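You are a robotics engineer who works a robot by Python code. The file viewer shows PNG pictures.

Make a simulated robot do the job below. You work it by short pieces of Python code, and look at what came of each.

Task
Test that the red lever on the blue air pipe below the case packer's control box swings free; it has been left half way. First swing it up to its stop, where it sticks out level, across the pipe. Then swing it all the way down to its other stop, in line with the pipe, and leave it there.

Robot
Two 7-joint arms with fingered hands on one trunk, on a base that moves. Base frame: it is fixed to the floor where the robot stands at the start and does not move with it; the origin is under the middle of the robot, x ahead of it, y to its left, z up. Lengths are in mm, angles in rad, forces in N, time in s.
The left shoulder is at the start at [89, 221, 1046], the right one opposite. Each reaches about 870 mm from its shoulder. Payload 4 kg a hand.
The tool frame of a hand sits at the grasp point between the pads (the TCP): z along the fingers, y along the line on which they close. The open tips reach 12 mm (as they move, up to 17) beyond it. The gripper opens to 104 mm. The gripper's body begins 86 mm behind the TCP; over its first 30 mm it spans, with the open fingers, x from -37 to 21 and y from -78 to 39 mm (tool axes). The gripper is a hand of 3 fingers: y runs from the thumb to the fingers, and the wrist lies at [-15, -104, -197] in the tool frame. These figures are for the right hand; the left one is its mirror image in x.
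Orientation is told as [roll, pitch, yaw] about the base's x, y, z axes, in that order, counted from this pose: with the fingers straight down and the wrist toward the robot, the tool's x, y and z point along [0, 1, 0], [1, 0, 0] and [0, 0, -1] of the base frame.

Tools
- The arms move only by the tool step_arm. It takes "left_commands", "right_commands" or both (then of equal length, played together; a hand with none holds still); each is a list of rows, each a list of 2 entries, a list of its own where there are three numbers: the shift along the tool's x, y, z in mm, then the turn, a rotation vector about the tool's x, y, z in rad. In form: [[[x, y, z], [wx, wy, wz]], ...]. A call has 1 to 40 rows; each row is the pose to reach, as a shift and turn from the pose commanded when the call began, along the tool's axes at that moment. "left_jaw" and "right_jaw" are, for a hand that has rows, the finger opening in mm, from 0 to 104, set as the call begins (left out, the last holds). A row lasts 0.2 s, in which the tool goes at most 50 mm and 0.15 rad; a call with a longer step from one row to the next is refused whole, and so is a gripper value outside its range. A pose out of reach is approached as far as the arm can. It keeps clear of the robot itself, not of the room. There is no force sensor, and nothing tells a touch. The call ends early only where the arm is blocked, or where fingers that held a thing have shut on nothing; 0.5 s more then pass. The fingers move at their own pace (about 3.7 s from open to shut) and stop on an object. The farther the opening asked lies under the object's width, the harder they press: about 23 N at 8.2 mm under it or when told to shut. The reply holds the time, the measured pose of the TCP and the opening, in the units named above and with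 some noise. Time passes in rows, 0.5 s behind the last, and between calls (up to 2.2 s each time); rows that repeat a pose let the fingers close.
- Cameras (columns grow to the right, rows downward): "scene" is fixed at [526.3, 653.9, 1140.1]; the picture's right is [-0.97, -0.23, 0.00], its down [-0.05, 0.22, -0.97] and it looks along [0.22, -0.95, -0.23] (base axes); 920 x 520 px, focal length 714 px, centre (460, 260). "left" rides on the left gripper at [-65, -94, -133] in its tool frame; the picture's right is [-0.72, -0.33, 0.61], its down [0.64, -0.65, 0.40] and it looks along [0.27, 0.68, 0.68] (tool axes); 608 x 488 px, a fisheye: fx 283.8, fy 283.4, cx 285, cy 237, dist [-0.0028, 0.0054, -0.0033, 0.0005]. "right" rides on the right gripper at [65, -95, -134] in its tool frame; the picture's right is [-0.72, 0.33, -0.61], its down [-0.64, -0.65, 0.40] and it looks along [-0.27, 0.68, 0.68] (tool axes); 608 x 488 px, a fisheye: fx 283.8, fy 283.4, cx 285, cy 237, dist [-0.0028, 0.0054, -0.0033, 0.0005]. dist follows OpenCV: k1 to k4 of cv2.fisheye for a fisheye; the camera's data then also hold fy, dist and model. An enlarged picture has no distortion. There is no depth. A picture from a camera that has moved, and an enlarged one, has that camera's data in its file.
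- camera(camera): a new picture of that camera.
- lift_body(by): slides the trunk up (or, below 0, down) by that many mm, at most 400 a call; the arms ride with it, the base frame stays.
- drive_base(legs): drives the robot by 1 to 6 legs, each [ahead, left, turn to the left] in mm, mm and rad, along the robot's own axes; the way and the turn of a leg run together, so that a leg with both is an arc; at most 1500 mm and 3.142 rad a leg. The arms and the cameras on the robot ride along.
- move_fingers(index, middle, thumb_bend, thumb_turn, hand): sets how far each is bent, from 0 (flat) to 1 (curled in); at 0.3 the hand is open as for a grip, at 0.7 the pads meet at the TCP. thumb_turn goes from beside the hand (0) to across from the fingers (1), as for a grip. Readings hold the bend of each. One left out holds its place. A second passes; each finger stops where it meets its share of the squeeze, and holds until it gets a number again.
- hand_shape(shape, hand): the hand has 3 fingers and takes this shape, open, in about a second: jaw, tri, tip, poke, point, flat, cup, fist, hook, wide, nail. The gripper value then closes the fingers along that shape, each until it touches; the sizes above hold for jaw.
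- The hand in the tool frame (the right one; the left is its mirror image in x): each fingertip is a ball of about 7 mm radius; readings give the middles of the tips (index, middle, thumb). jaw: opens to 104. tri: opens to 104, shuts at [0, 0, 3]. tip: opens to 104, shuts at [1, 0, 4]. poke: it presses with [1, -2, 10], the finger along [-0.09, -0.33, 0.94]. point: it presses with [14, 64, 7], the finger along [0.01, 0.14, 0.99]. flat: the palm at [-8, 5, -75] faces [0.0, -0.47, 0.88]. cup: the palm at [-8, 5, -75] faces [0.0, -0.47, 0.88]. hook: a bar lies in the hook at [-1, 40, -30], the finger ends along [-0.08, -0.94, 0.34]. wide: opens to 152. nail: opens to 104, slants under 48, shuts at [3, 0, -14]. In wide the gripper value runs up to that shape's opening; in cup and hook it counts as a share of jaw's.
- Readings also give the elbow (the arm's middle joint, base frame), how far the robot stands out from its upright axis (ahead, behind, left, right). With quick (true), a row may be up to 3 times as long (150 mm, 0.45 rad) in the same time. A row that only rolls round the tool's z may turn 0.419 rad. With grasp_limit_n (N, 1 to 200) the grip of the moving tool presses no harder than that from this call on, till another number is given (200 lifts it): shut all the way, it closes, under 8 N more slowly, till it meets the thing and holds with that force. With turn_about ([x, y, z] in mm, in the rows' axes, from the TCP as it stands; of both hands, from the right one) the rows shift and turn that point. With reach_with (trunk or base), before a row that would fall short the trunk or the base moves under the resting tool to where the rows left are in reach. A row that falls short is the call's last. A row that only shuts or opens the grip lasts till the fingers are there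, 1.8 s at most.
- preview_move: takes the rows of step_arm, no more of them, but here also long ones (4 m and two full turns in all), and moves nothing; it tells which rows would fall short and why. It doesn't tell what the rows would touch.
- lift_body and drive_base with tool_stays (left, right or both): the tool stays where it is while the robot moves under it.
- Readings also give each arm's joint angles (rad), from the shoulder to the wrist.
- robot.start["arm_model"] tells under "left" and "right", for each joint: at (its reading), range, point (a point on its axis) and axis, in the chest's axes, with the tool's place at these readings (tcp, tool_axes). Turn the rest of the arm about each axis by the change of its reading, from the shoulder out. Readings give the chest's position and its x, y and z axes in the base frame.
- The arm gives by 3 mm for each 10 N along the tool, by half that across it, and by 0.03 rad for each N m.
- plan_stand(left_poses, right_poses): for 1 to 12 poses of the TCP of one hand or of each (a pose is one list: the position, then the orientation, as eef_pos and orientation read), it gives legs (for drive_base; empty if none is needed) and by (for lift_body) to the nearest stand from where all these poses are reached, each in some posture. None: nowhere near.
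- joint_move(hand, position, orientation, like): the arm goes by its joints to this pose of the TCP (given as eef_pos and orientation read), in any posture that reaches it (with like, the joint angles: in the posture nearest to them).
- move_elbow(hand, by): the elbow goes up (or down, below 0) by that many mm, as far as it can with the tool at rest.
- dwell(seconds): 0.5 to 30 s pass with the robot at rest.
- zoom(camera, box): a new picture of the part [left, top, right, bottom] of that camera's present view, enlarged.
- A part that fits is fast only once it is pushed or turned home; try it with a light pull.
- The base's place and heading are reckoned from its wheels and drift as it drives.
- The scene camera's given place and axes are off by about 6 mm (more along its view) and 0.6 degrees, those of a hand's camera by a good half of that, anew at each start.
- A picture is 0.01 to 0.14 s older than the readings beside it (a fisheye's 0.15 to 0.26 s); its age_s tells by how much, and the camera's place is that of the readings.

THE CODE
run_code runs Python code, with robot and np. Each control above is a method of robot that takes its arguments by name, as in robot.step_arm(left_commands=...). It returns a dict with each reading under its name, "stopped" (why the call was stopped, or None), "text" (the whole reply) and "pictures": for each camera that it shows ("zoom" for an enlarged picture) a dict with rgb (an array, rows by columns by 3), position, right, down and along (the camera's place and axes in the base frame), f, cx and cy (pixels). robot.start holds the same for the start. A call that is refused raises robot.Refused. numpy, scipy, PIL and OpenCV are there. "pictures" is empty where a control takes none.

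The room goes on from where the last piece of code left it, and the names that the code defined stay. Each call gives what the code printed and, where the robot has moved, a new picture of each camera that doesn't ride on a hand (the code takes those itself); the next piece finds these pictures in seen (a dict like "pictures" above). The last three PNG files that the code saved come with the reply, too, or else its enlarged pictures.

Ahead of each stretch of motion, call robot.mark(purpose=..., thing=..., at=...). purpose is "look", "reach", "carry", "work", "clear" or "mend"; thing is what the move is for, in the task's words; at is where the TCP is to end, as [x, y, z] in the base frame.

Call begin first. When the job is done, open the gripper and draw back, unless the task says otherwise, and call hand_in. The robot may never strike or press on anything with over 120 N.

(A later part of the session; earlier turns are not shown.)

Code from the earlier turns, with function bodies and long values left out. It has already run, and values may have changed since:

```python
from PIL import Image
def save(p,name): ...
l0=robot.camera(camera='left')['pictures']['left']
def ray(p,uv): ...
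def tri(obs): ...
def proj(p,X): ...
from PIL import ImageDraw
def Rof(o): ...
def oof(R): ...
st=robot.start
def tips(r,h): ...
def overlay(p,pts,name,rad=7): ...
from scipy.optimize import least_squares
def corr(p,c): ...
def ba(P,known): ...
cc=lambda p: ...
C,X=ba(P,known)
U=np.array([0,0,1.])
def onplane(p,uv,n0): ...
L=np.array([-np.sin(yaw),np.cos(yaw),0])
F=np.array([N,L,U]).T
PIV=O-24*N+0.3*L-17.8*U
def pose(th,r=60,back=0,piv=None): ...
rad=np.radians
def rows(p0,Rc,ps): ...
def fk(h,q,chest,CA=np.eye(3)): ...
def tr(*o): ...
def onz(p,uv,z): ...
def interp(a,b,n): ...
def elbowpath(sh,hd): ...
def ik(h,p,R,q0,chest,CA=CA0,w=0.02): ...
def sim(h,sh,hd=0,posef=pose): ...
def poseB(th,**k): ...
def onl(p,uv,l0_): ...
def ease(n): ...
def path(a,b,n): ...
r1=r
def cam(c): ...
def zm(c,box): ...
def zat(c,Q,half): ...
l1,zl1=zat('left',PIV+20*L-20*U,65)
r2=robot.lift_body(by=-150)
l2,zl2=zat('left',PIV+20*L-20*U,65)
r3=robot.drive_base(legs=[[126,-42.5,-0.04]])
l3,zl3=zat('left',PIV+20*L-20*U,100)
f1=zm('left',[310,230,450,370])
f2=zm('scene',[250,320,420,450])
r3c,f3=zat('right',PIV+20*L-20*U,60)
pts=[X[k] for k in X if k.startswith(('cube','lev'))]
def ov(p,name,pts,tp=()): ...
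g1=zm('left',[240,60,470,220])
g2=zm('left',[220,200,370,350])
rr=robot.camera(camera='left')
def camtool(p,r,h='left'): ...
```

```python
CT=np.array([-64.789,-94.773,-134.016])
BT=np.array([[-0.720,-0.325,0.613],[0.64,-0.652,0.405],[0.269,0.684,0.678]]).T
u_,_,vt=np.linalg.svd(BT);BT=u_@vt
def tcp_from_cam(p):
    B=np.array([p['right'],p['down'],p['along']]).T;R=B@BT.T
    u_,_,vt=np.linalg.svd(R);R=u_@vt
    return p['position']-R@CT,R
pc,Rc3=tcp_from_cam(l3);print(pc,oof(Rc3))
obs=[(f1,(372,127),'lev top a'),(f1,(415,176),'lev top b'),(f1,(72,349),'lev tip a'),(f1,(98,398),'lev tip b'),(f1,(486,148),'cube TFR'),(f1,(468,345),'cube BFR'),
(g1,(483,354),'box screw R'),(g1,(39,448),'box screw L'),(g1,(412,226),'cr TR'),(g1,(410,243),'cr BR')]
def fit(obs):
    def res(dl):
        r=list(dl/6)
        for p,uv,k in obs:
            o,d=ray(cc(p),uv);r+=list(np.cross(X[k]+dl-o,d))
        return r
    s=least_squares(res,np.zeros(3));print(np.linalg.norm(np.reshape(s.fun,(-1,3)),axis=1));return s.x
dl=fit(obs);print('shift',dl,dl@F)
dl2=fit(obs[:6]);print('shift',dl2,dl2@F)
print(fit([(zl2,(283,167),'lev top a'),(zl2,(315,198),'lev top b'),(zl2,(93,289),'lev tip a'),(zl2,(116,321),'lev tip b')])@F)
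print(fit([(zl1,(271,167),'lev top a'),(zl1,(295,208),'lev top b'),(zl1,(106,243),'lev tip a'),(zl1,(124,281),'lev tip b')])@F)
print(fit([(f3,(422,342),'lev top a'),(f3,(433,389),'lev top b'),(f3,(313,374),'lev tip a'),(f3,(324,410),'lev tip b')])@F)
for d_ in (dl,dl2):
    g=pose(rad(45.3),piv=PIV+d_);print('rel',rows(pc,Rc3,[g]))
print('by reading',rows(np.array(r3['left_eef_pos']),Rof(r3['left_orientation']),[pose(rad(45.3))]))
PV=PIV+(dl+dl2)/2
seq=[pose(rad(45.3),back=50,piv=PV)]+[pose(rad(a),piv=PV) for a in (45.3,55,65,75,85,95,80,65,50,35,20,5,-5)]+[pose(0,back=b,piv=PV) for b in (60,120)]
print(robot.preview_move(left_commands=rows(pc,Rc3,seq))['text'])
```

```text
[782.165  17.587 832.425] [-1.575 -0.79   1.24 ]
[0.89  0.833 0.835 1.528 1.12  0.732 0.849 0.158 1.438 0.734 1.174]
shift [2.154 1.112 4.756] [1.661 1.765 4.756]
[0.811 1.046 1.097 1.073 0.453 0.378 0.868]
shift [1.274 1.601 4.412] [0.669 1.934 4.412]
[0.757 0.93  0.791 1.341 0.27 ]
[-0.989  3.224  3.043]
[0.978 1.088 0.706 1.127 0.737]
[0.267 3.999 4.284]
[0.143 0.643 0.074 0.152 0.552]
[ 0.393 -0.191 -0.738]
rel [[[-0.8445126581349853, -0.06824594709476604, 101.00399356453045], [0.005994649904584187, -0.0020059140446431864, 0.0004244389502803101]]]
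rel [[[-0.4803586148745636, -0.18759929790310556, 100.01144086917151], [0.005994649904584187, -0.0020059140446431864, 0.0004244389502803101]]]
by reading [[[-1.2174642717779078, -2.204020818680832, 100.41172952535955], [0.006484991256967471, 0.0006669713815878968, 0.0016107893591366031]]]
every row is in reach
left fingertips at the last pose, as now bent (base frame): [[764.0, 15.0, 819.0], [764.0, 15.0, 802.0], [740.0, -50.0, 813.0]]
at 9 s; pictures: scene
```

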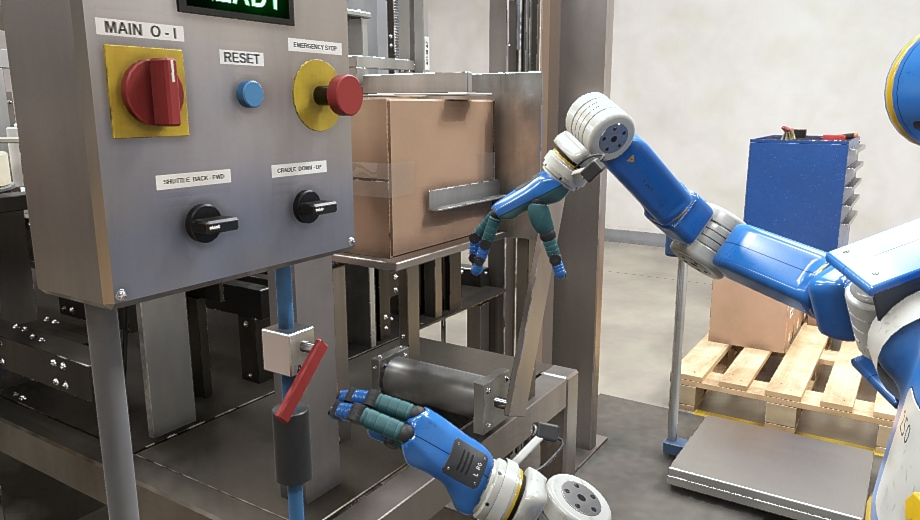

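```python
G=pose(rad(45.3),piv=PV)
robot.mark(purpose='reach',thing='red lever on the blue air pipe',at=[float(v) for v in G[0]])
r4=robot.step_arm(left_commands=rows(pc,Rc3,path((pc,Rc3),G,7)),left_jaw=42);print(r4['text'])
l4,h1=zat('left',G[0],85);print(tcp_from_cam(l4)[0],G[0])
h2=zm('scene',[250,330,400,450]);_,h3=zat('right',G[0],50)
save(h1,'h1.png');save(h2,'h2.png');save(h3,'h3.png')
```

```text
t: 10.8
left_eef_pos: [877.1, -16.2, 831.4]
left_orientation: [-1.578, -0.79, 1.232]
left_opening: 41.7
left_shape: jaw
left_bend: [0.54, 0.54, 0.54, 1.0]
left_fingertips: [[-6.3, 27.8, 3.6], [10.4, 28.2, 4.0], [-0.5, -29.4, 3.2]]
left_joint angles: [0.827, 0.429, -0.794, 1.525, -1.08, -1.089, 2.473]
left_elbow: [470.7, 244.0, 705.3]
right_eef_pos: [674.9, -316.8, 916.1]
right_orientation: [0.003, 0.002, -0.037]
right_opening: 103.5
right_shape: jaw
right_bend: [0.3, 0.3, 0.3, 0.97]
right_fingertips: [[4.9, 57.9, 2.6], [-11.0, 57.9, 3.9], [0.4, -59.0, 2.0]]
right_joint angles: [1.237, 1.234, -0.487, 1.883, -1.834, 1.747, -2.34]
right_elbow: [394.8, -526.8, 930.0]
left joints allow a turn about the tool's z of: [6.283, -2.443]
trunk travel left (down, up): [-299.0, 641.0]
robot x, y, heading: [128.8, -45.7, -0.04]
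stands out: [771.0, 334.0, 378.0, 550.0]
chest position: [128.8, -45.5, 881.8]
chest axes: [[0.9992, -0.0391, -0.0028], [0.0391, 0.9992, 0.0009], [0.0028, -0.001, 1.0]]
[877.572 -16.869 832.081] [876.954 -15.83  833.087]
at 11 s; pictures: scene, h1.png, h2.png, h3.png
```

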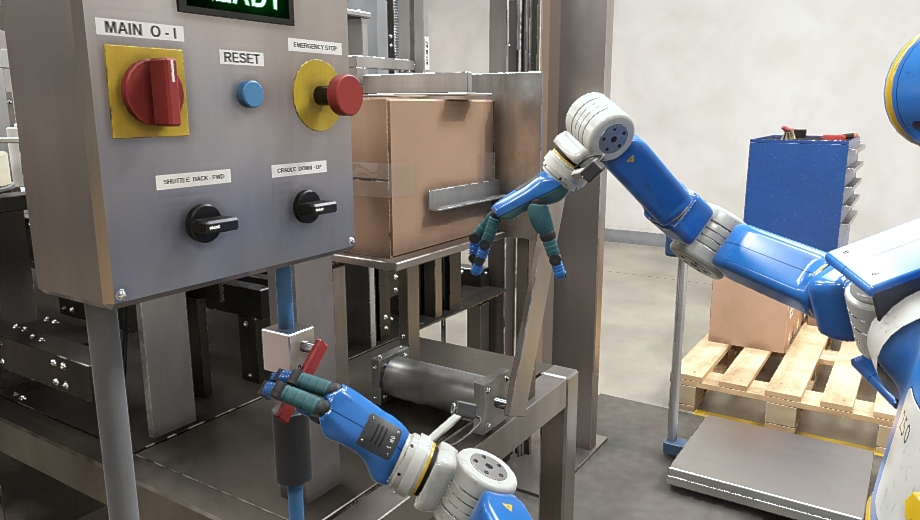

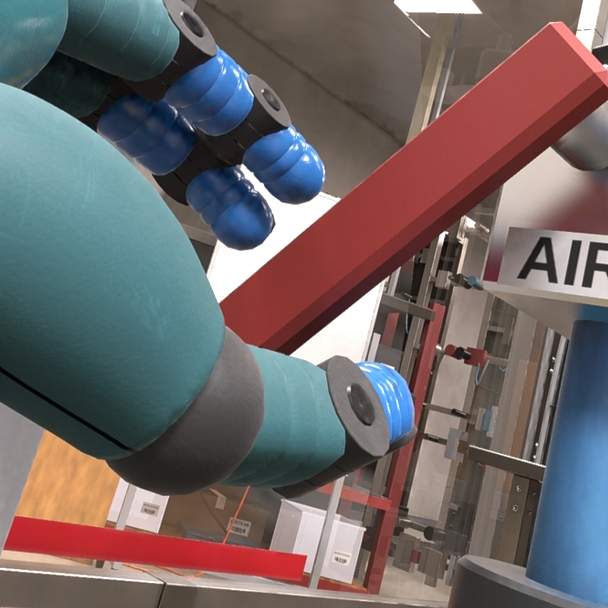

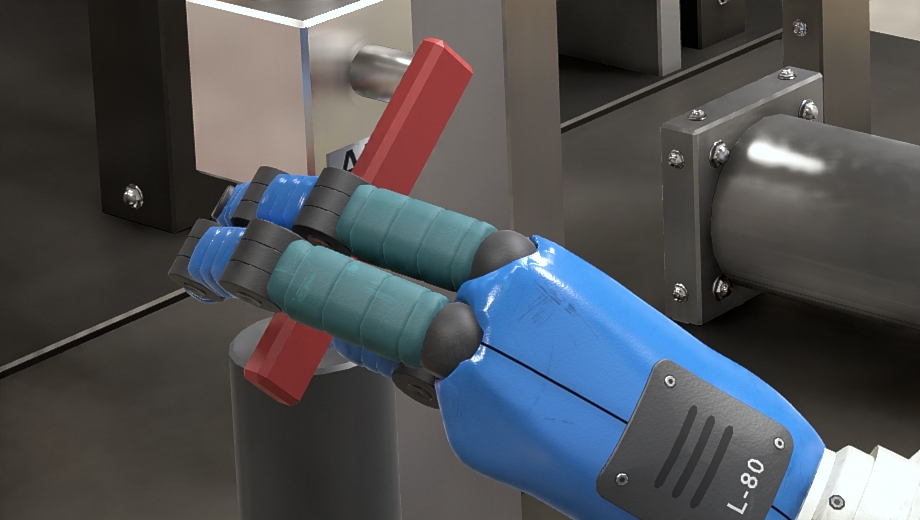

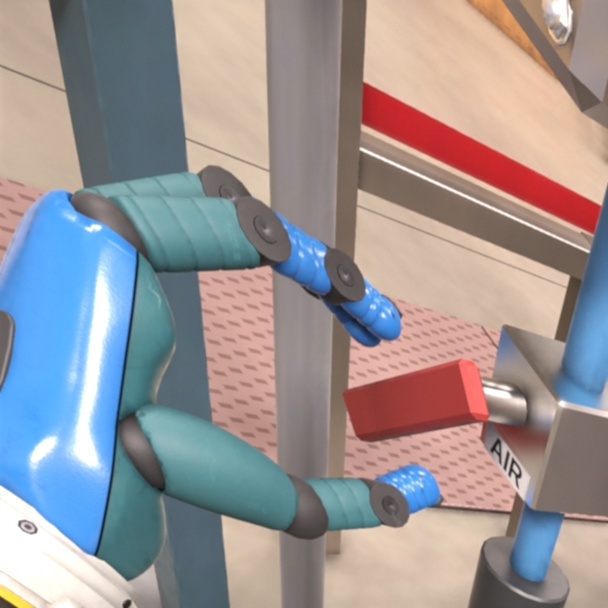

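```python
def lev_local(Q,th=rad(45.3)):
    p,R=pose(th,r=0);return R.T@(Q-p)
for nm,a,b in (('index',(293,172),(381,321)),('middle',(243,219),(365,329)),('thumb',(378,405),(420,487))):
    Q,e=tri([(cc(h1),a),(cc(h3),b)]);print(nm,lev_local(Q),e)
robot.mark(purpose='reach',thing='red lever on the blue air pipe',at=[float(v) for v in G[0]])
r5=robot.step_arm(left_commands=[[[0,0,0],[0,0,0]]],left_jaw=0);print(r5['text'])
l5,h1=zat('left',G[0],100)
h2=zm('scene',[250,330,400,450]);_,h3=zat('right',G[0],50)
save(h1,'h1.png');save(h2,'h2.png');save(h3,'h3.png')
```

```text
index [49.625 26.977  1.062] [1.4, 1.4]
middle [65.116 26.655  1.754] [1.6, 1.6]
thumb [ 53.687 -27.696   0.245] [1.6, 1.6]
t: 13.1
left_eef_pos: [881.1, -18.0, 830.6]
left_orientation: [-1.572, -0.79, 1.224]
left_opening: 9.3
left_shape: jaw
left_bend: [0.7, 0.7, 0.64, 1.0]
left_fingertips: [[-5.0, 7.4, 3.8], [11.0, 6.4, 1.9], [-0.1, -12.7, 2.2]]
left_joint angles: [0.833, 0.424, -0.794, 1.511, -1.079, -1.084, 2.477]
left_elbow: [473.9, 242.3, 704.9]
right_eef_pos: [676.0, -316.8, 914.5]
right_orientation: [0.003, 0.004, -0.039]
right_opening: 103.5
right_shape: jaw
right_bend: [0.3, 0.3, 0.3, 0.97]
right_fingertips: [[4.9, 57.9, 2.6], [-11.0, 57.9, 3.9], [0.4, -59.0, 2.0]]
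right_joint angles: [1.236, 1.234, -0.487, 1.885, -1.833, 1.747, -2.339]
right_elbow: [394.8, -526.8, 930.0]
left joints allow a turn about the tool's z of: [6.283, -2.443]
trunk travel left (down, up): [-299.0, 641.0]
robot x, y, heading: [128.9, -45.8, -0.042]
stands out: [769.0, 334.0, 376.0, 551.0]
chest position: [129.9, -47.0, 882.3]
chest axes: [[0.9992, -0.0393, -0.0046], [0.0393, 0.9992, 0.002], [0.0046, -0.0022, 1.0]]
at 13 s; pictures: scene, h1.png, h2.png, h3.png
```

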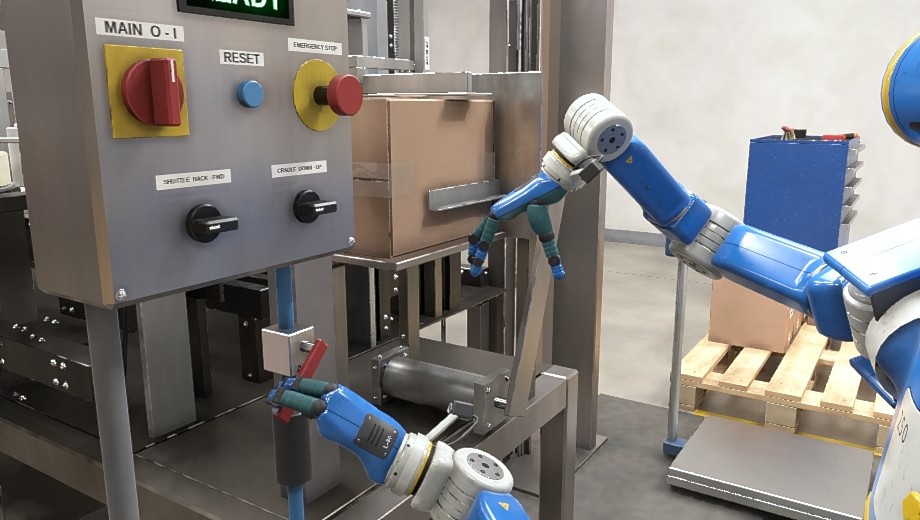

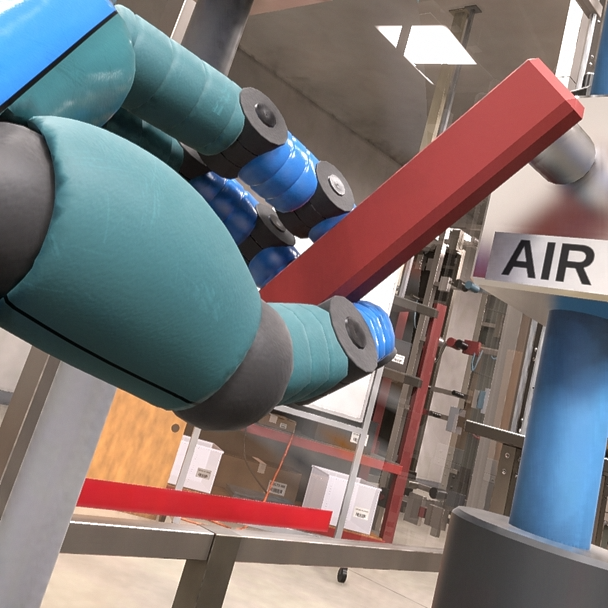

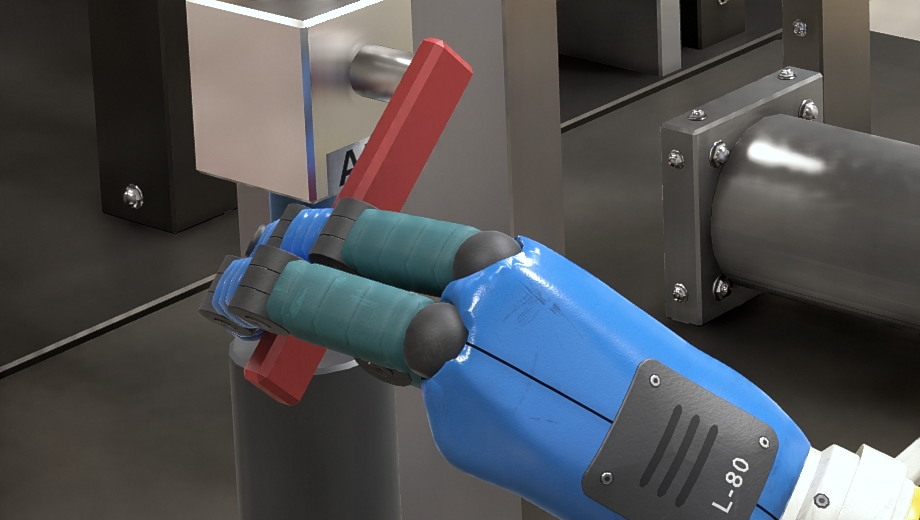

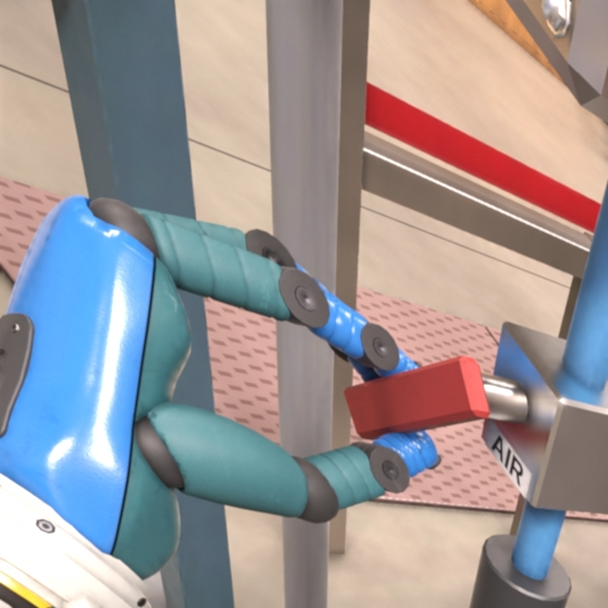

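```python
k1=zm('left',[300,130,520,350]);ov(k1,'k1.png',[Q+(dl+dl2)/2 for Q in pts])
ov(l5,'l5.png',[X[k]+(dl+dl2)/2 for k in X])
p5,R5=tcp_from_cam(l5);print(p5,R5.T@(PV-p5))
ov(h2,'h2.png',pts,tips(r5,'left'))
```

```text
[882.776 -20.737 831.53 ] [-59.217   3.015  -6.818]
at 13 s; pictures: k1.png, l5.png, h2.png
```

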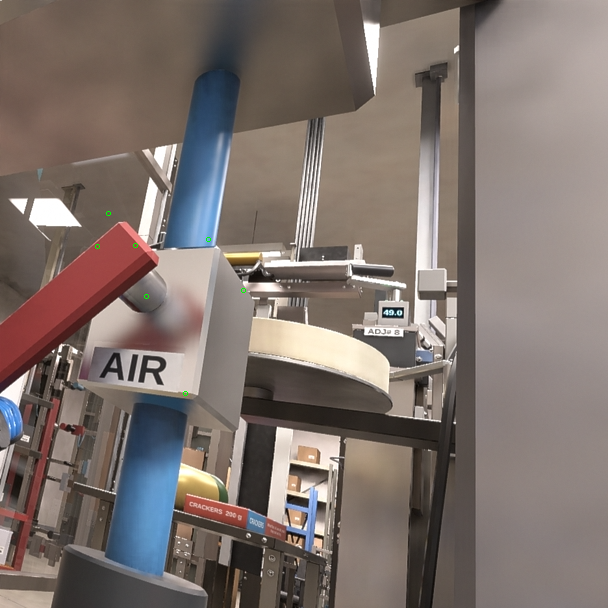

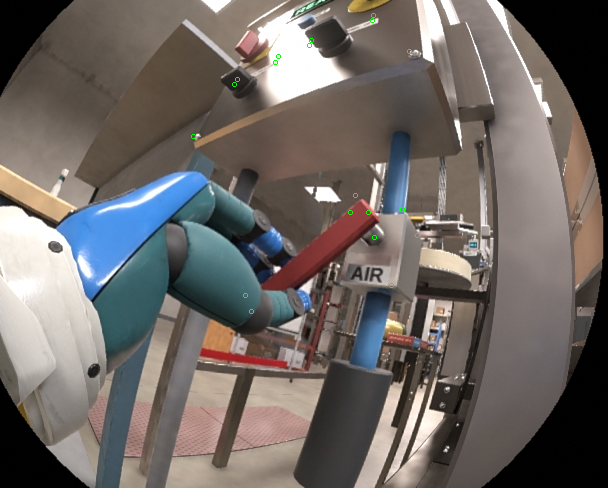

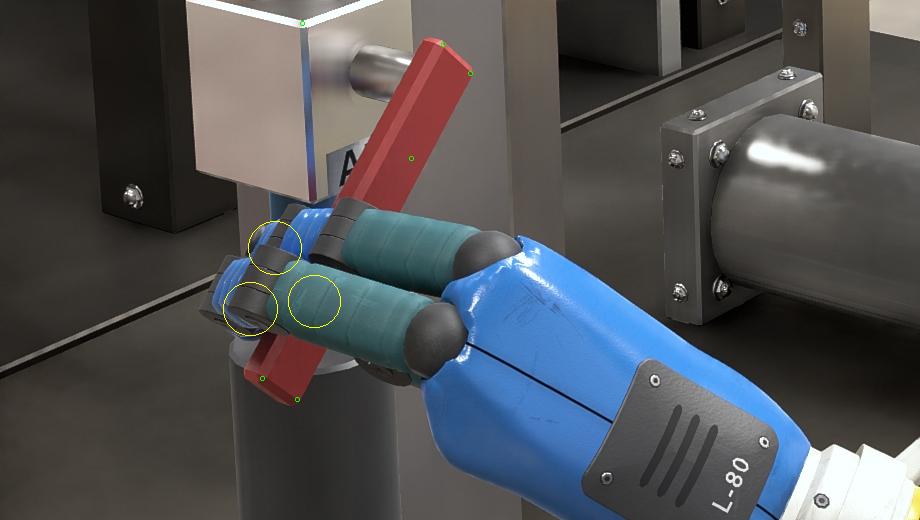

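```python
d5=fit([(k1,(120,223),'lev top a'),(k1,(151,256),'lev top b'),(k1,(218,246),'cube TFR'),(k1,(195,394),'cube BFR'),(l5,(416,54),'box screw R'),(l5,(198,137),'box screw L'),(l5,(378,18),'cr TR')])
print(d5,R5.T@(PIV+d5-p5))
print('hand moved by (tool)',G[1].T@(np.array(r5['left_eef_pos'])-np.array(r4['left_eef_pos'])))
```

```text
[1.245 1.399 1.338 0.81  1.411 1.345 2.049 0.562]
[ 5.095 -2.281  4.964] [-61.101   1.692  -2.401]
hand moved by (tool) [ 0.302 -0.827  4.371]
at 13 s; pictures: none, as the robot has not moved
```

```python
TA=[-60.5,0.3,0]
th_cmd=45.3
def swing(to,n):
    global th_cmd
    a=rad(to-th_cmd)
    robot.mark(purpose='work',thing='red lever on the blue air pipe',at=[float(v) for v in pose(rad(to),piv=PV)[0]])
    r=robot.step_arm(left_commands=[[[0,0,0],[0,0,float(a*s)]] for s in ease(n)],turn_about=TA)
    th_cmd=to
    R=Rof(r['left_orientation']);print('hand angle',np.degrees(np.arctan2(R[:,0]@L,-R[:,0]@U)),'local',(np.array(r['left_eef_pos'])-PV)@F)
    return r
r6=swing(93.5,11);print(r6['text'])
l6,h1=zat('left',PV+35*L,110)
h2=zm('scene',[220,310,380,420]);_,h3=zat('right',PV+35*L,50)
save(h1,'h1.png');save(h2,'h2.png');save(h3,'h3.png')
```

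```text
hand angle 93.0036669033018 local [ 4.986 59.919 -3.891]
t: 15.7
left_eef_pos: [887.4, -1.2, 871.4]
left_orientation: [1.452, -1.518, -1.791]
left_opening: 6.5
left_shape: jaw
left_bend: [0.7, 0.71, 0.64, 1.0]
left_fingertips: [[-6.4, 7.1, 3.4], [11.1, 4.9, 2.4], [-2.6, -13.9, 2.1]]
left_joint angles: [0.979, 0.754, -0.983, 1.527, -1.332, -0.801, 2.293]
left_elbow: [482.7, 319.4, 783.7]
right_eef_pos: [677.5, -316.1, 914.1]
right_orientation: [0.002, 0.005, -0.039]
right_opening: 103.5
right_shape: jaw
right_bend: [0.3, 0.3, 0.3, 0.97]
right_fingertips: [[4.9, 57.9, 2.6], [-11.0, 57.9, 3.9], [0.4, -59.0, 2.0]]
right_joint angles: [1.236, 1.236, -0.485, 1.887, -1.833, 1.747, -2.339]
right_elbow: [392.5, -524.2, 932.0]
left joints allow a turn about the tool's z of: [2.793, -3.491]
trunk travel left (down, up): [-299.0, 641.0]
robot x, y, heading: [128.8, -45.8, -0.04]
stands out: [776.0, 333.0, 454.0, 551.0]
chest position: [131.6, -46.3, 883.6]
chest axes: [[0.9992, -0.0391, -0.0061], [0.0391, 0.9992, 0.002], [0.0061, -0.0022, 1.0]]
at 16 s; pictures: scene, h1.png, h2.png, h3.png
```

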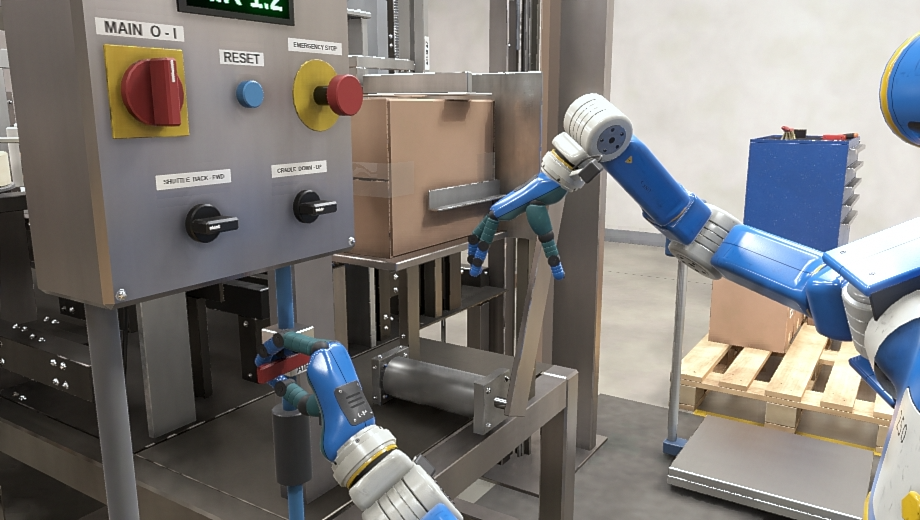

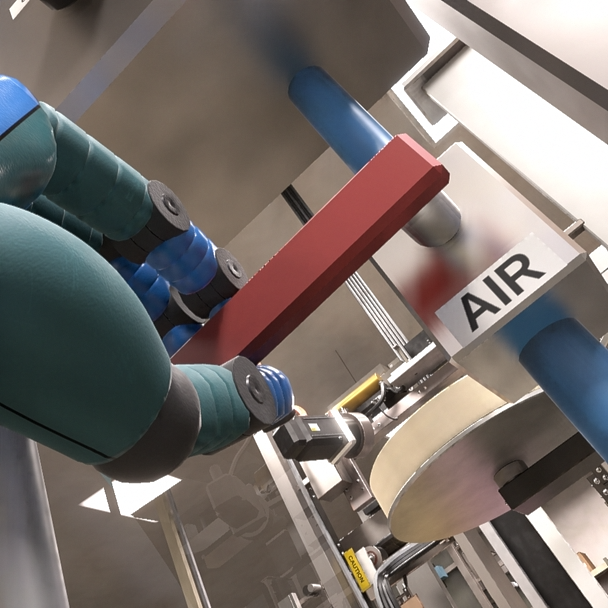

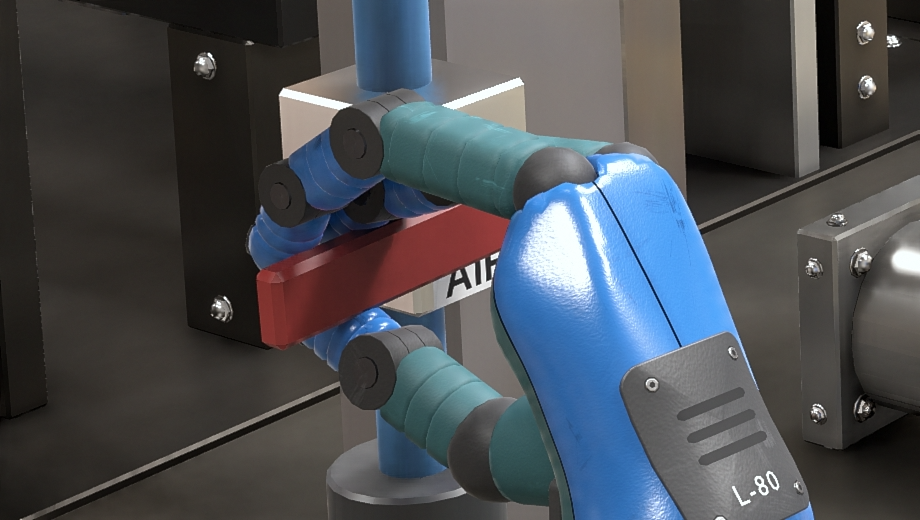

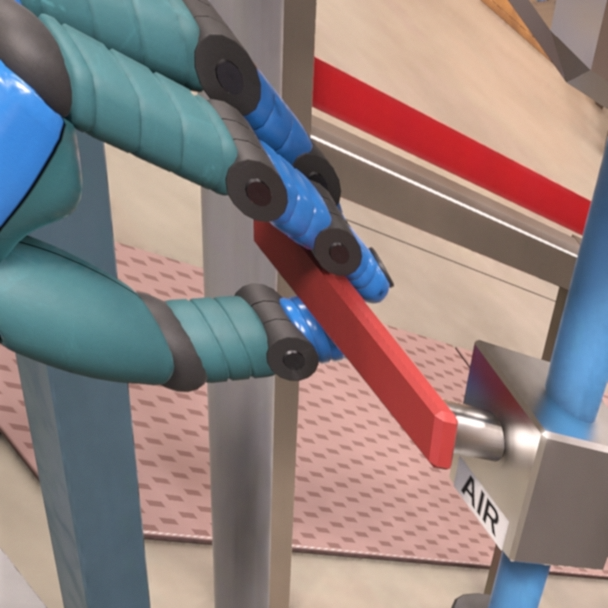

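```python
def ang2(p,a,b,n0=-29):
    A=onplane(p,a,n0);B=onplane(p,b,n0);d=B-A;return np.degrees(np.arctan2(d[1],-d[2]))
a=onplane(h2,(276,283),-29);b=onplane(h2,(280,343),-29);print(a,b)
m=(a+b)/2;print('by tip',np.degrees(np.arctan2(m[1]-0.3,-(m[2]+17.8))))
print('scene lower edge',ang2(h2,(497,252),(285,346)),'cube top edge',ang2(h2,(522,83),(447,108),0))
print('left cam upper edge',ang2(h1,(398,135),(175,356)),'cube bottom edge',ang2(h1,(580,249),(449,359),0))
print('right cam lower edge',ang2(h3,(429,458),(254,239)))
m1=zm('scene',[150,0,330,60]);save(m1,'m1.png');save(l6,'l6.png')
```

```text
[-29.     86.191 -13.147] [-29.     86.088 -26.916]
by tip 88.51061229121649
scene lower edge 88.65552504531975 cube top edge 91.00865465834441
left cam upper edge 88.25022356954398 cube bottom edge 89.64835406717266
right cam lower edge 87.20543279588506
at 16 s; pictures: m1.png, l6.png
```

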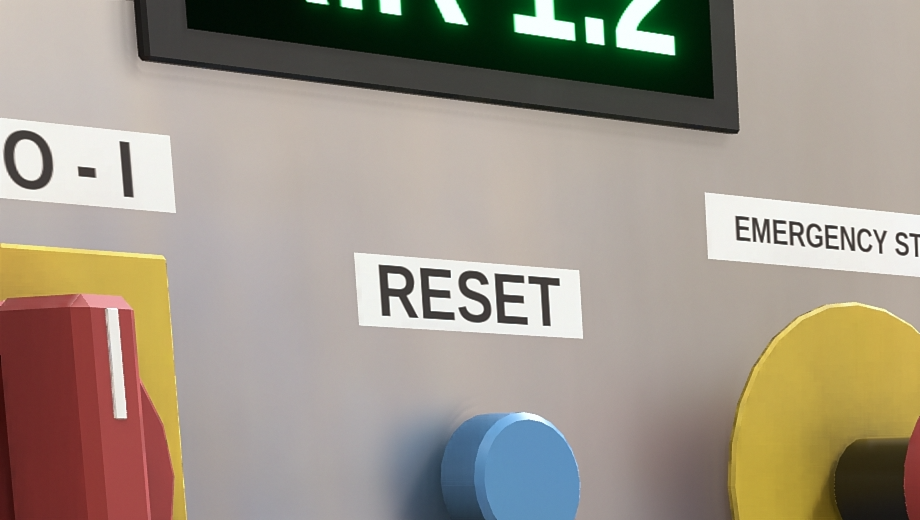

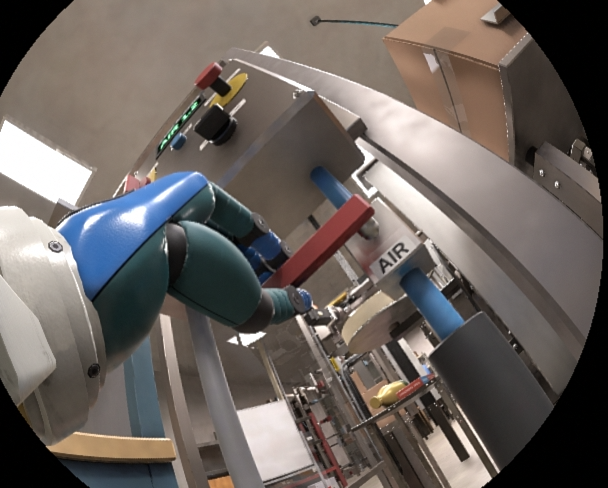

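```python
r7=swing(98,2);print(r7['text'])
l7,h1=zat('left',PV+35*L,110)
h2=zm('scene',[220,310,380,420]);_,h3=zat('right',PV+35*L,50)
save(h1,'h1.png');save(h2,'h2.png');save(h3,'h3.png')
```

```text
hand angle 97.52956659365331 local [ 4.831 59.758 -1.191]
t: 16.3
left_eef_pos: [887.2, -1.3, 874.1]
left_orientation: [1.495, -1.439, -1.833]
left_opening: 6.4
left_shape: jaw
left_bend: [0.7, 0.71, 0.64, 1.0]
left_fingertips: [[-6.4, 7.1, 3.4], [10.6, 4.2, 3.0], [-2.6, -13.9, 2.1]]
left_joint angles: [0.995, 0.778, -0.997, 1.531, -1.356, -0.768, 2.276]
left_elbow: [485.8, 329.5, 787.2]
right_eef_pos: [677.8, -316.0, 913.8]
right_orientation: [0.002, 0.005, -0.039]
right_opening: 103.5
right_shape: jaw
right_bend: [0.3, 0.3, 0.3, 0.97]
right_fingertips: [[4.9, 57.9, 2.6], [-11.0, 57.9, 3.9], [0.4, -59.0, 2.0]]
right_joint angles: [1.236, 1.236, -0.485, 1.887, -1.833, 1.747, -2.339]
right_elbow: [392.5, -524.2, 932.0]
left joints allow a turn about the tool's z of: [2.618, -3.491]
trunk travel left (down, up): [-299.0, 641.0]
robot x, y, heading: [128.8, -45.8, -0.04]
stands out: [776.0, 333.0, 459.0, 551.0]
chest position: [131.9, -46.1, 883.5]
chest axes: [[0.9992, -0.0391, -0.0065], [0.0391, 0.9992, 0.0017], [0.0065, -0.002, 1.0]]
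at 16 s; pictures: scene, h1.png, h2.png, h3.png
```

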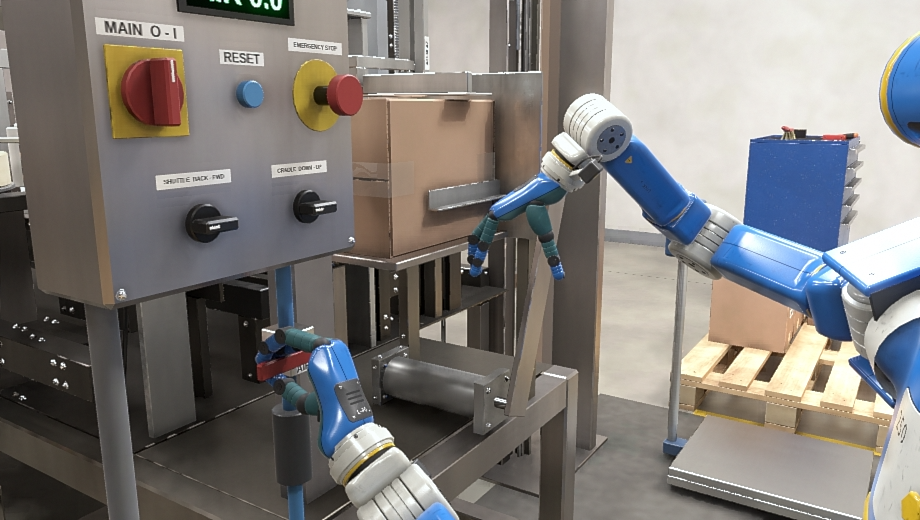

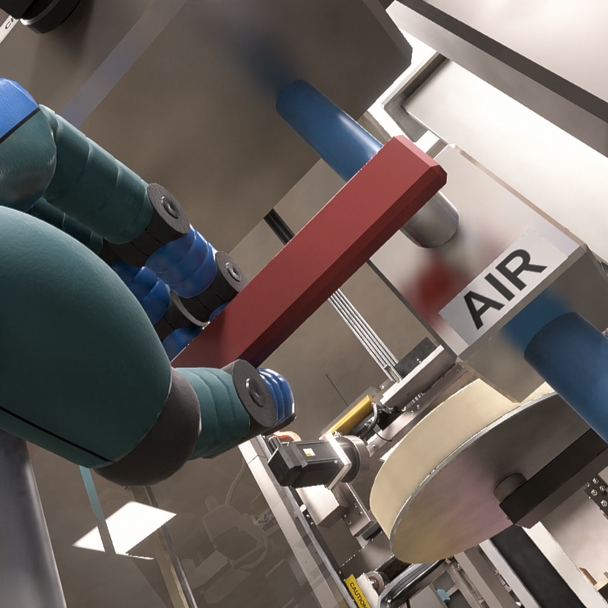

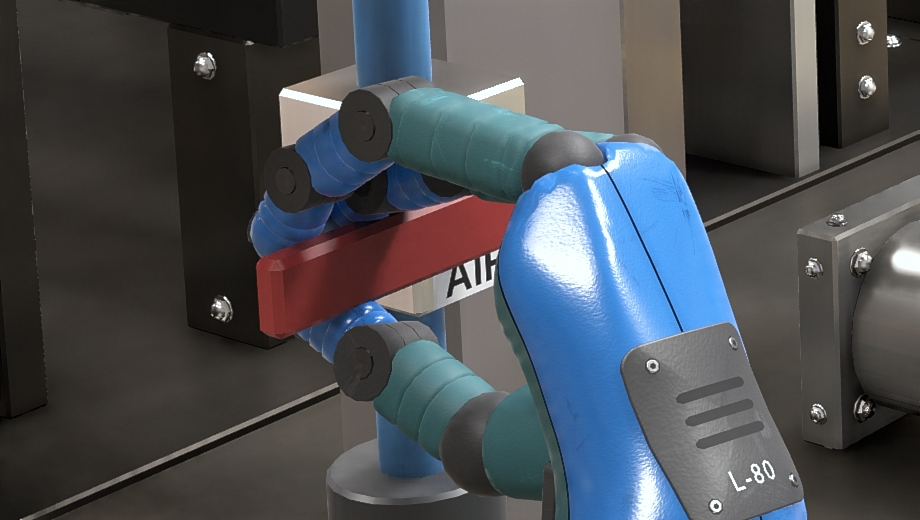

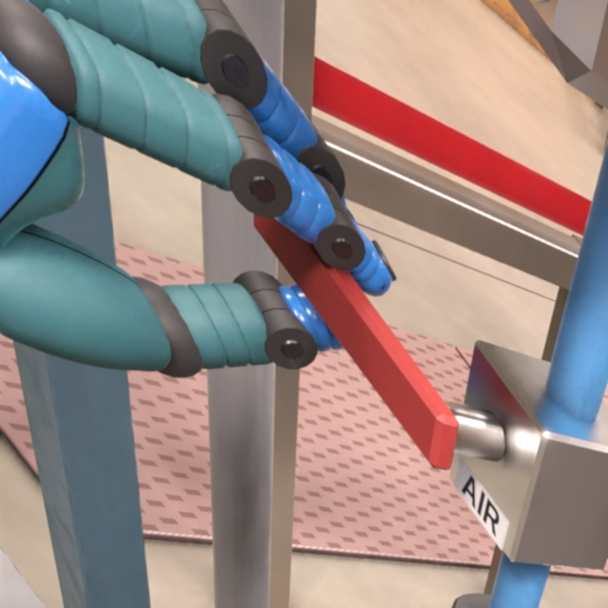

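```python
m=(onplane(h2,(276,273),-29)+onplane(h2,(280,333),-29))/2;print('upper stop angle',np.degrees(np.arctan2(m[1]-0.3,-(m[2]+17.8))))
r8=swing(-5,20);print(r8['text'])
l8,h1=zat('left',PV-35*U,110)
h2=zm('scene',[240,320,400,450]);_,h3=zat('right',PV-35*U,50)
save(h1,'h1.png');save(h2,'h2.png');save(h3,'h3.png')
```

```text
upper stop angle 90.00128968493246
hand angle -5.041386565363157 local [  6.693  -2.357 -64.491]
t: 20.5
left_eef_pos: [868.3, -60.5, 810.8]
left_orientation: [-1.568, 0.088, 1.228]
left_opening: 5.5
left_shape: jaw
left_bend: [0.68, 0.7, 0.65, 1.0]
left_fingertips: [[-8.0, 7.5, 4.8], [11.2, 7.1, 3.0], [0.0, -10.1, 1.1]]
left_joint angles: [0.806, 0.061, -0.548, 1.517, -0.801, -1.314, 2.677]
left_elbow: [457.2, 136.3, 675.6]
right_eef_pos: [676.4, -316.3, 913.8]
right_orientation: [0.002, 0.005, -0.039]
right_opening: 103.5
right_shape: jaw
right_bend: [0.3, 0.3, 0.3, 0.97]
right_fingertips: [[4.9, 57.9, 2.6], [-11.0, 57.9, 3.9], [0.4, -59.0, 2.0]]
right_joint angles: [1.237, 1.236, -0.485, 1.885, -1.833, 1.749, -2.339]
right_elbow: [392.5, -524.2, 932.0]
left joints allow a turn about the tool's z of: [6.283, -1.222]
trunk travel left (down, up): [-299.0, 641.0]
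robot x, y, heading: [128.8, -45.7, -0.04]
stands out: [759.0, 333.0, 293.0, 550.0]
chest position: [130.9, -45.7, 882.6]
chest axes: [[0.9992, -0.039, -0.0061], [0.039, 0.9992, 0.001], [0.0061, -0.0013, 1.0]]
at 21 s; pictures: scene, h1.png, h2.png, h3.png
```

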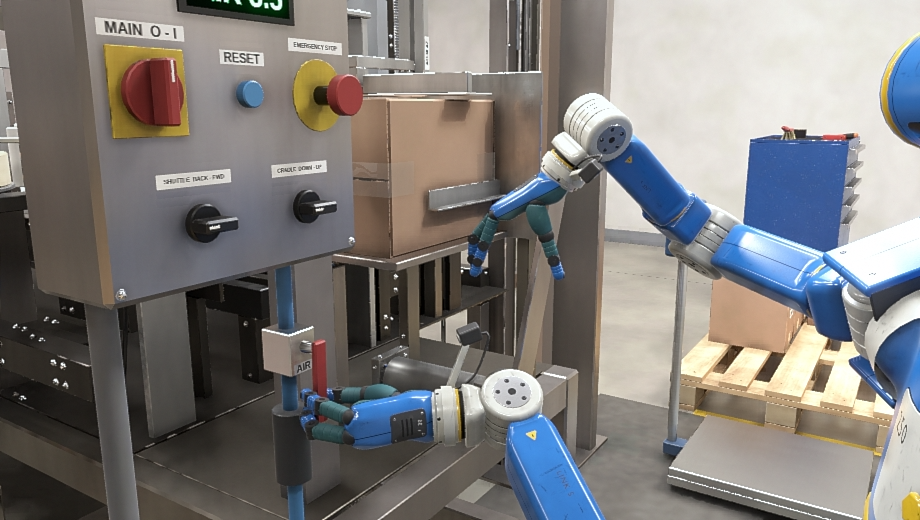

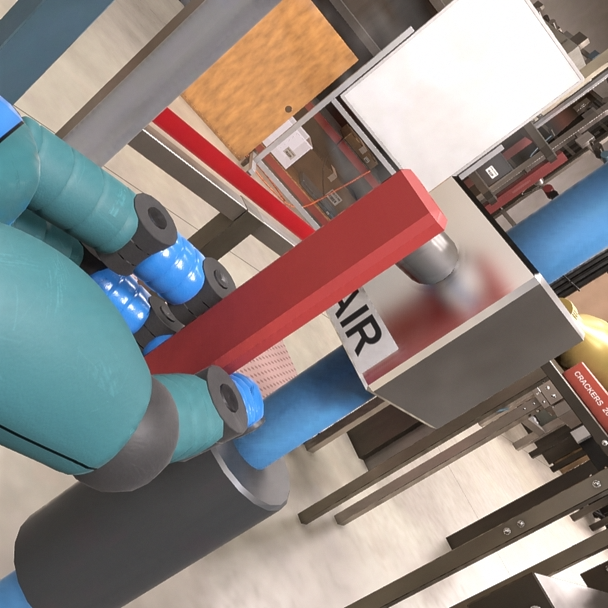

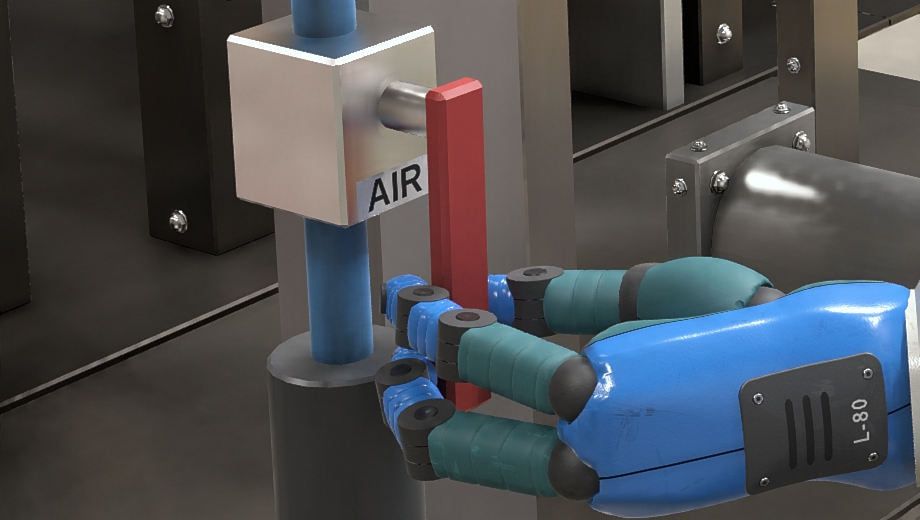

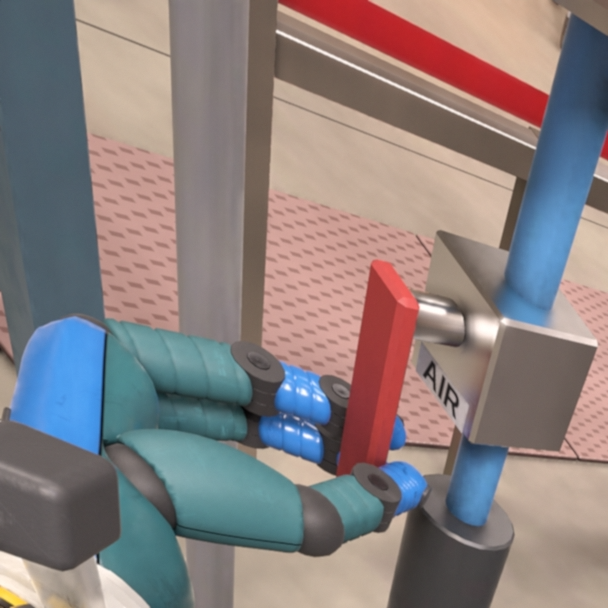

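```python
def redmask(p):
    a=p['rgb'].astype(float);return (a[...,0]>1.6*a[...,1])&(a[...,0]>1.6*a[...,2])&(a[...,0]>70)
def edge(p,v0,v1,u0,u1,side):
    M=redmask(p);E=[]
    for v in range(v0,v1):
        us=np.nonzero(M[v,u0:u1])[0]
        if len(us)>10:E.append((v,u0+(us.max() if side>0 else us.min())))
    E=np.array(E);k=np.polyfit(E[:,0],E[:,1],1)
    return (np.polyval(k,v0),v0),(np.polyval(k,v1),v1)
print('scene',ang2(h2,*edge(h2,100,270,420,510,1)),ang2(h2,*edge(h2,105,270,410,510,-1),n0=-21),'cube edge',ang2(h2,(335,70),(343,220),0))
print('left cam',ang2(h1,*edge(h1,245,285,200,420,-1)),ang2(h1,(402,170),(146,358)),'cube edge',ang2(h1,(535,275),(366,386),0))
print('right cam',ang2(h3,*edge(h3,275,465,320,420,-1)))
print('tip',onplane(h2,(489,397),-29),'top',onplane(h2,(482,86),-29))
h2b=h2;h3b=h3
```

```text
scene 0.9171431138074186 0.8016361291106368 cube edge -0.14906696237859673
left cam 0.557696531665921 0.8573586824021888 cube edge -0.7399265515030761
right cam 1.9946228003947826
tip [ -29.      -6.042 -102.826] top [-29.     -8.254  -9.58 ]
at 21 s; pictures: none, as the robot has not moved
```

```python
r9=swing(-9,2);print(r9['text'])
l9,h1=zat('left',PV-35*U,110)
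h2=zm('scene',[240,320,400,450]);_,h3=zat('right',PV-35*U,50)
save(h1,'h1.png');save(h2,'h2.png');save(h3,'h3.png')
print('scene',ang2(h2,*edge(h2,100,260,420,510,1)),ang2(h2,*edge(h2,105,260,410,510,-1),n0=-21))
print('right cam',ang2(h3,*edge(h3,275,465,320,420,-1)))
```

```text
hand angle -9.281697414892692 local [  5.344  -4.848 -63.891]
t: 21.3
left_eef_pos: [866.2, -62.4, 811.4]
left_orientation: [-1.566, 0.162, 1.231]
left_opening: 5.3
left_shape: jaw
left_bend: [0.67, 0.69, 0.66, 1.0]
left_fingertips: [[-8.9, 9.5, 3.9], [11.9, 8.5, 2.8], [1.3, -10.0, 1.7]]
left_joint angles: [0.815, 0.044, -0.531, 1.518, -0.768, -1.339, 2.702]
left_elbow: [457.8, 130.3, 678.5]
right_eef_pos: [678.0, -315.3, 914.0]
right_orientation: [0.0, 0.005, -0.039]
right_opening: 103.5
right_shape: jaw
right_bend: [0.3, 0.3, 0.3, 0.97]
right_fingertips: [[4.9, 57.9, 2.6], [-11.0, 57.9, 3.9], [0.4, -59.0, 2.0]]
right_joint angles: [1.237, 1.236, -0.485, 1.887, -1.833, 1.747, -2.339]
right_elbow: [392.5, -524.2, 932.0]
left joints allow a turn about the tool's z of: [6.283, -1.047]
trunk travel left (down, up): [-299.0, 641.0]
robot x, y, heading: [128.9, -45.7, -0.04]
stands out: [759.0, 334.0, 294.0, 550.0]
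chest position: [131.6, -45.4, 883.2]
chest axes: [[0.9992, -0.0389, -0.0063], [0.0389, 0.9992, 0.0002], [0.0062, -0.0004, 1.0]]
scene -0.19067211905970902 -0.20194010282811292
right cam 0.25821304880156454
at 21 s; pictures: scene, h1.png, h2.png, h3.png
```

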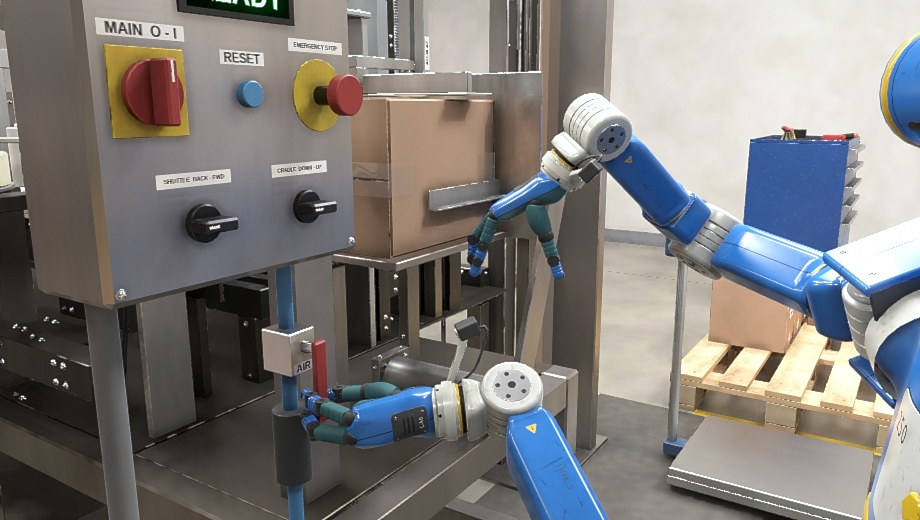

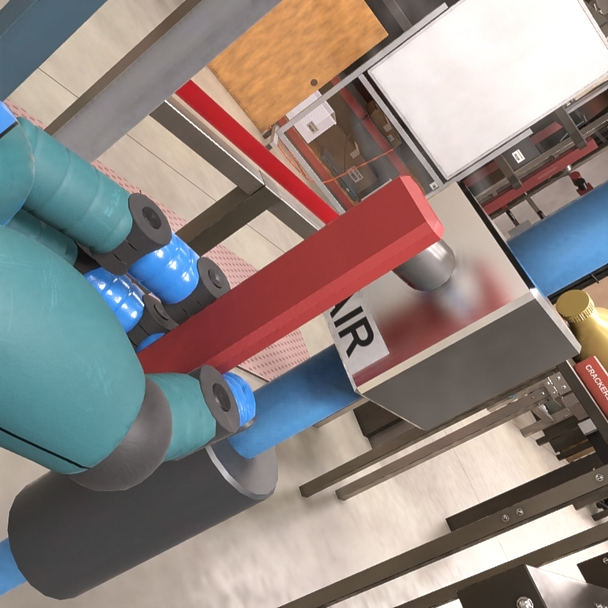

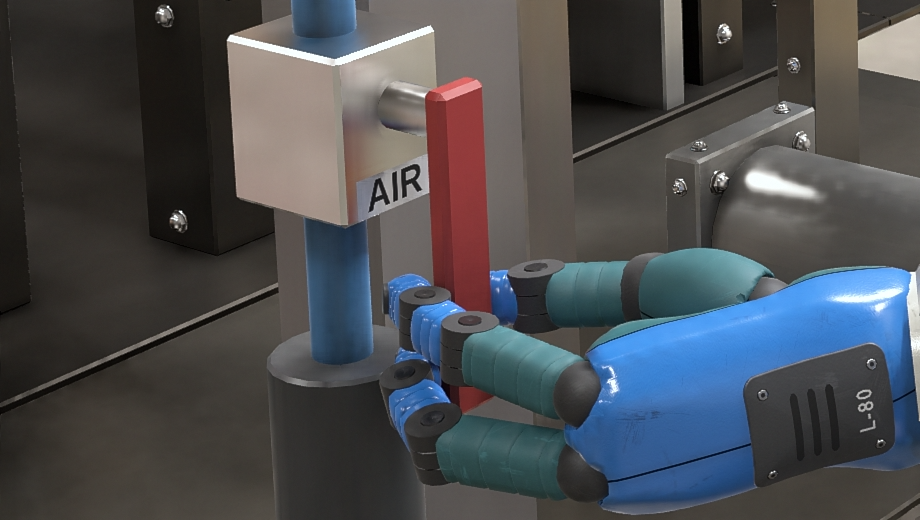

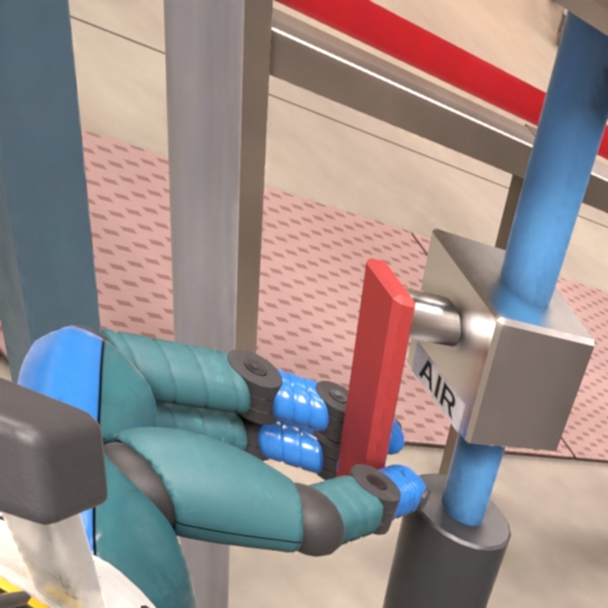

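```python
robot.mark(purpose='clear',thing='red lever on the blue air pipe',at=[float(v) for v in pose(rad(-9),back=130,piv=PV)[0]])
ra=robot.step_arm(left_commands=[[[0,0,0],[0,0,0]]],left_jaw=54);print(ra['stopped'],ra['left_opening'],ra['left_fingertips'])
if ra['left_opening']>46:
    rb=robot.step_arm(left_commands=[[[0,0,float(-130*s)],[0,0,0]] for s in ease(8)],left_jaw=90);print(rb['text'])
h2=zm('scene',[240,320,400,450]);save(h2,'h2.png')
lf=cam('left');save(lf,'lf.png')
pn=zm('scene',[60,0,400,280]);save(pn,'pn.png')
print('scene',ang2(h2,*edge(h2,100,385,420,510,1)),ang2(h2,*edge(h2,105,385,410,510,-1),n0=-21))
```

```text
None 54.1 [[-6.0, 33.6, 4.5], [10.1, 34.9, 4.2], [0.0, -34.7, 2.8]]
t: 24.8
left_eef_pos: [735.0, -21.2, 814.5]
left_orientation: [-1.571, 0.159, 1.229]
left_opening: 89.2
left_shape: jaw
left_bend: [0.35, 0.35, 0.37, 0.98]
left_fingertips: [[-6.3, 52.2, 4.6], [10.8, 52.1, 3.6], [-0.1, -53.5, 2.9]]
left_joint angles: [0.541, 0.119, -0.642, 2.058, -0.84, -1.552, 2.525]
left_elbow: [397.2, 171.5, 618.7]
right_eef_pos: [675.5, -315.7, 914.8]
right_orientation: [0.001, 0.003, -0.039]
right_opening: 103.5
right_shape: jaw
right_bend: [0.3, 0.3, 0.3, 0.97]
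right_fingertips: [[4.9, 57.9, 2.6], [-11.0, 57.9, 3.9], [0.4, -59.0, 2.0]]
right_joint angles: [1.237, 1.232, -0.489, 1.881, -1.834, 1.747, -2.34]
right_elbow: [395.6, -525.0, 928.7]
left joints allow a turn about the tool's z of: [5.585, -0.698]
trunk travel left (down, up): [-299.0, 641.0]
robot x, y, heading: [128.8, -45.8, -0.04]
stands out: [637.0, 334.0, 302.0, 550.0]
chest position: [128.0, -46.0, 883.0]
chest axes: [[0.9992, -0.0391, -0.0024], [0.0391, 0.9992, 0.0012], [0.0024, -0.0013, 1.0]]
scene -0.2956333475900193 -0.10843042895092611
at 25 s; pictures: scene, h2.png, lf.png, pn.png
```

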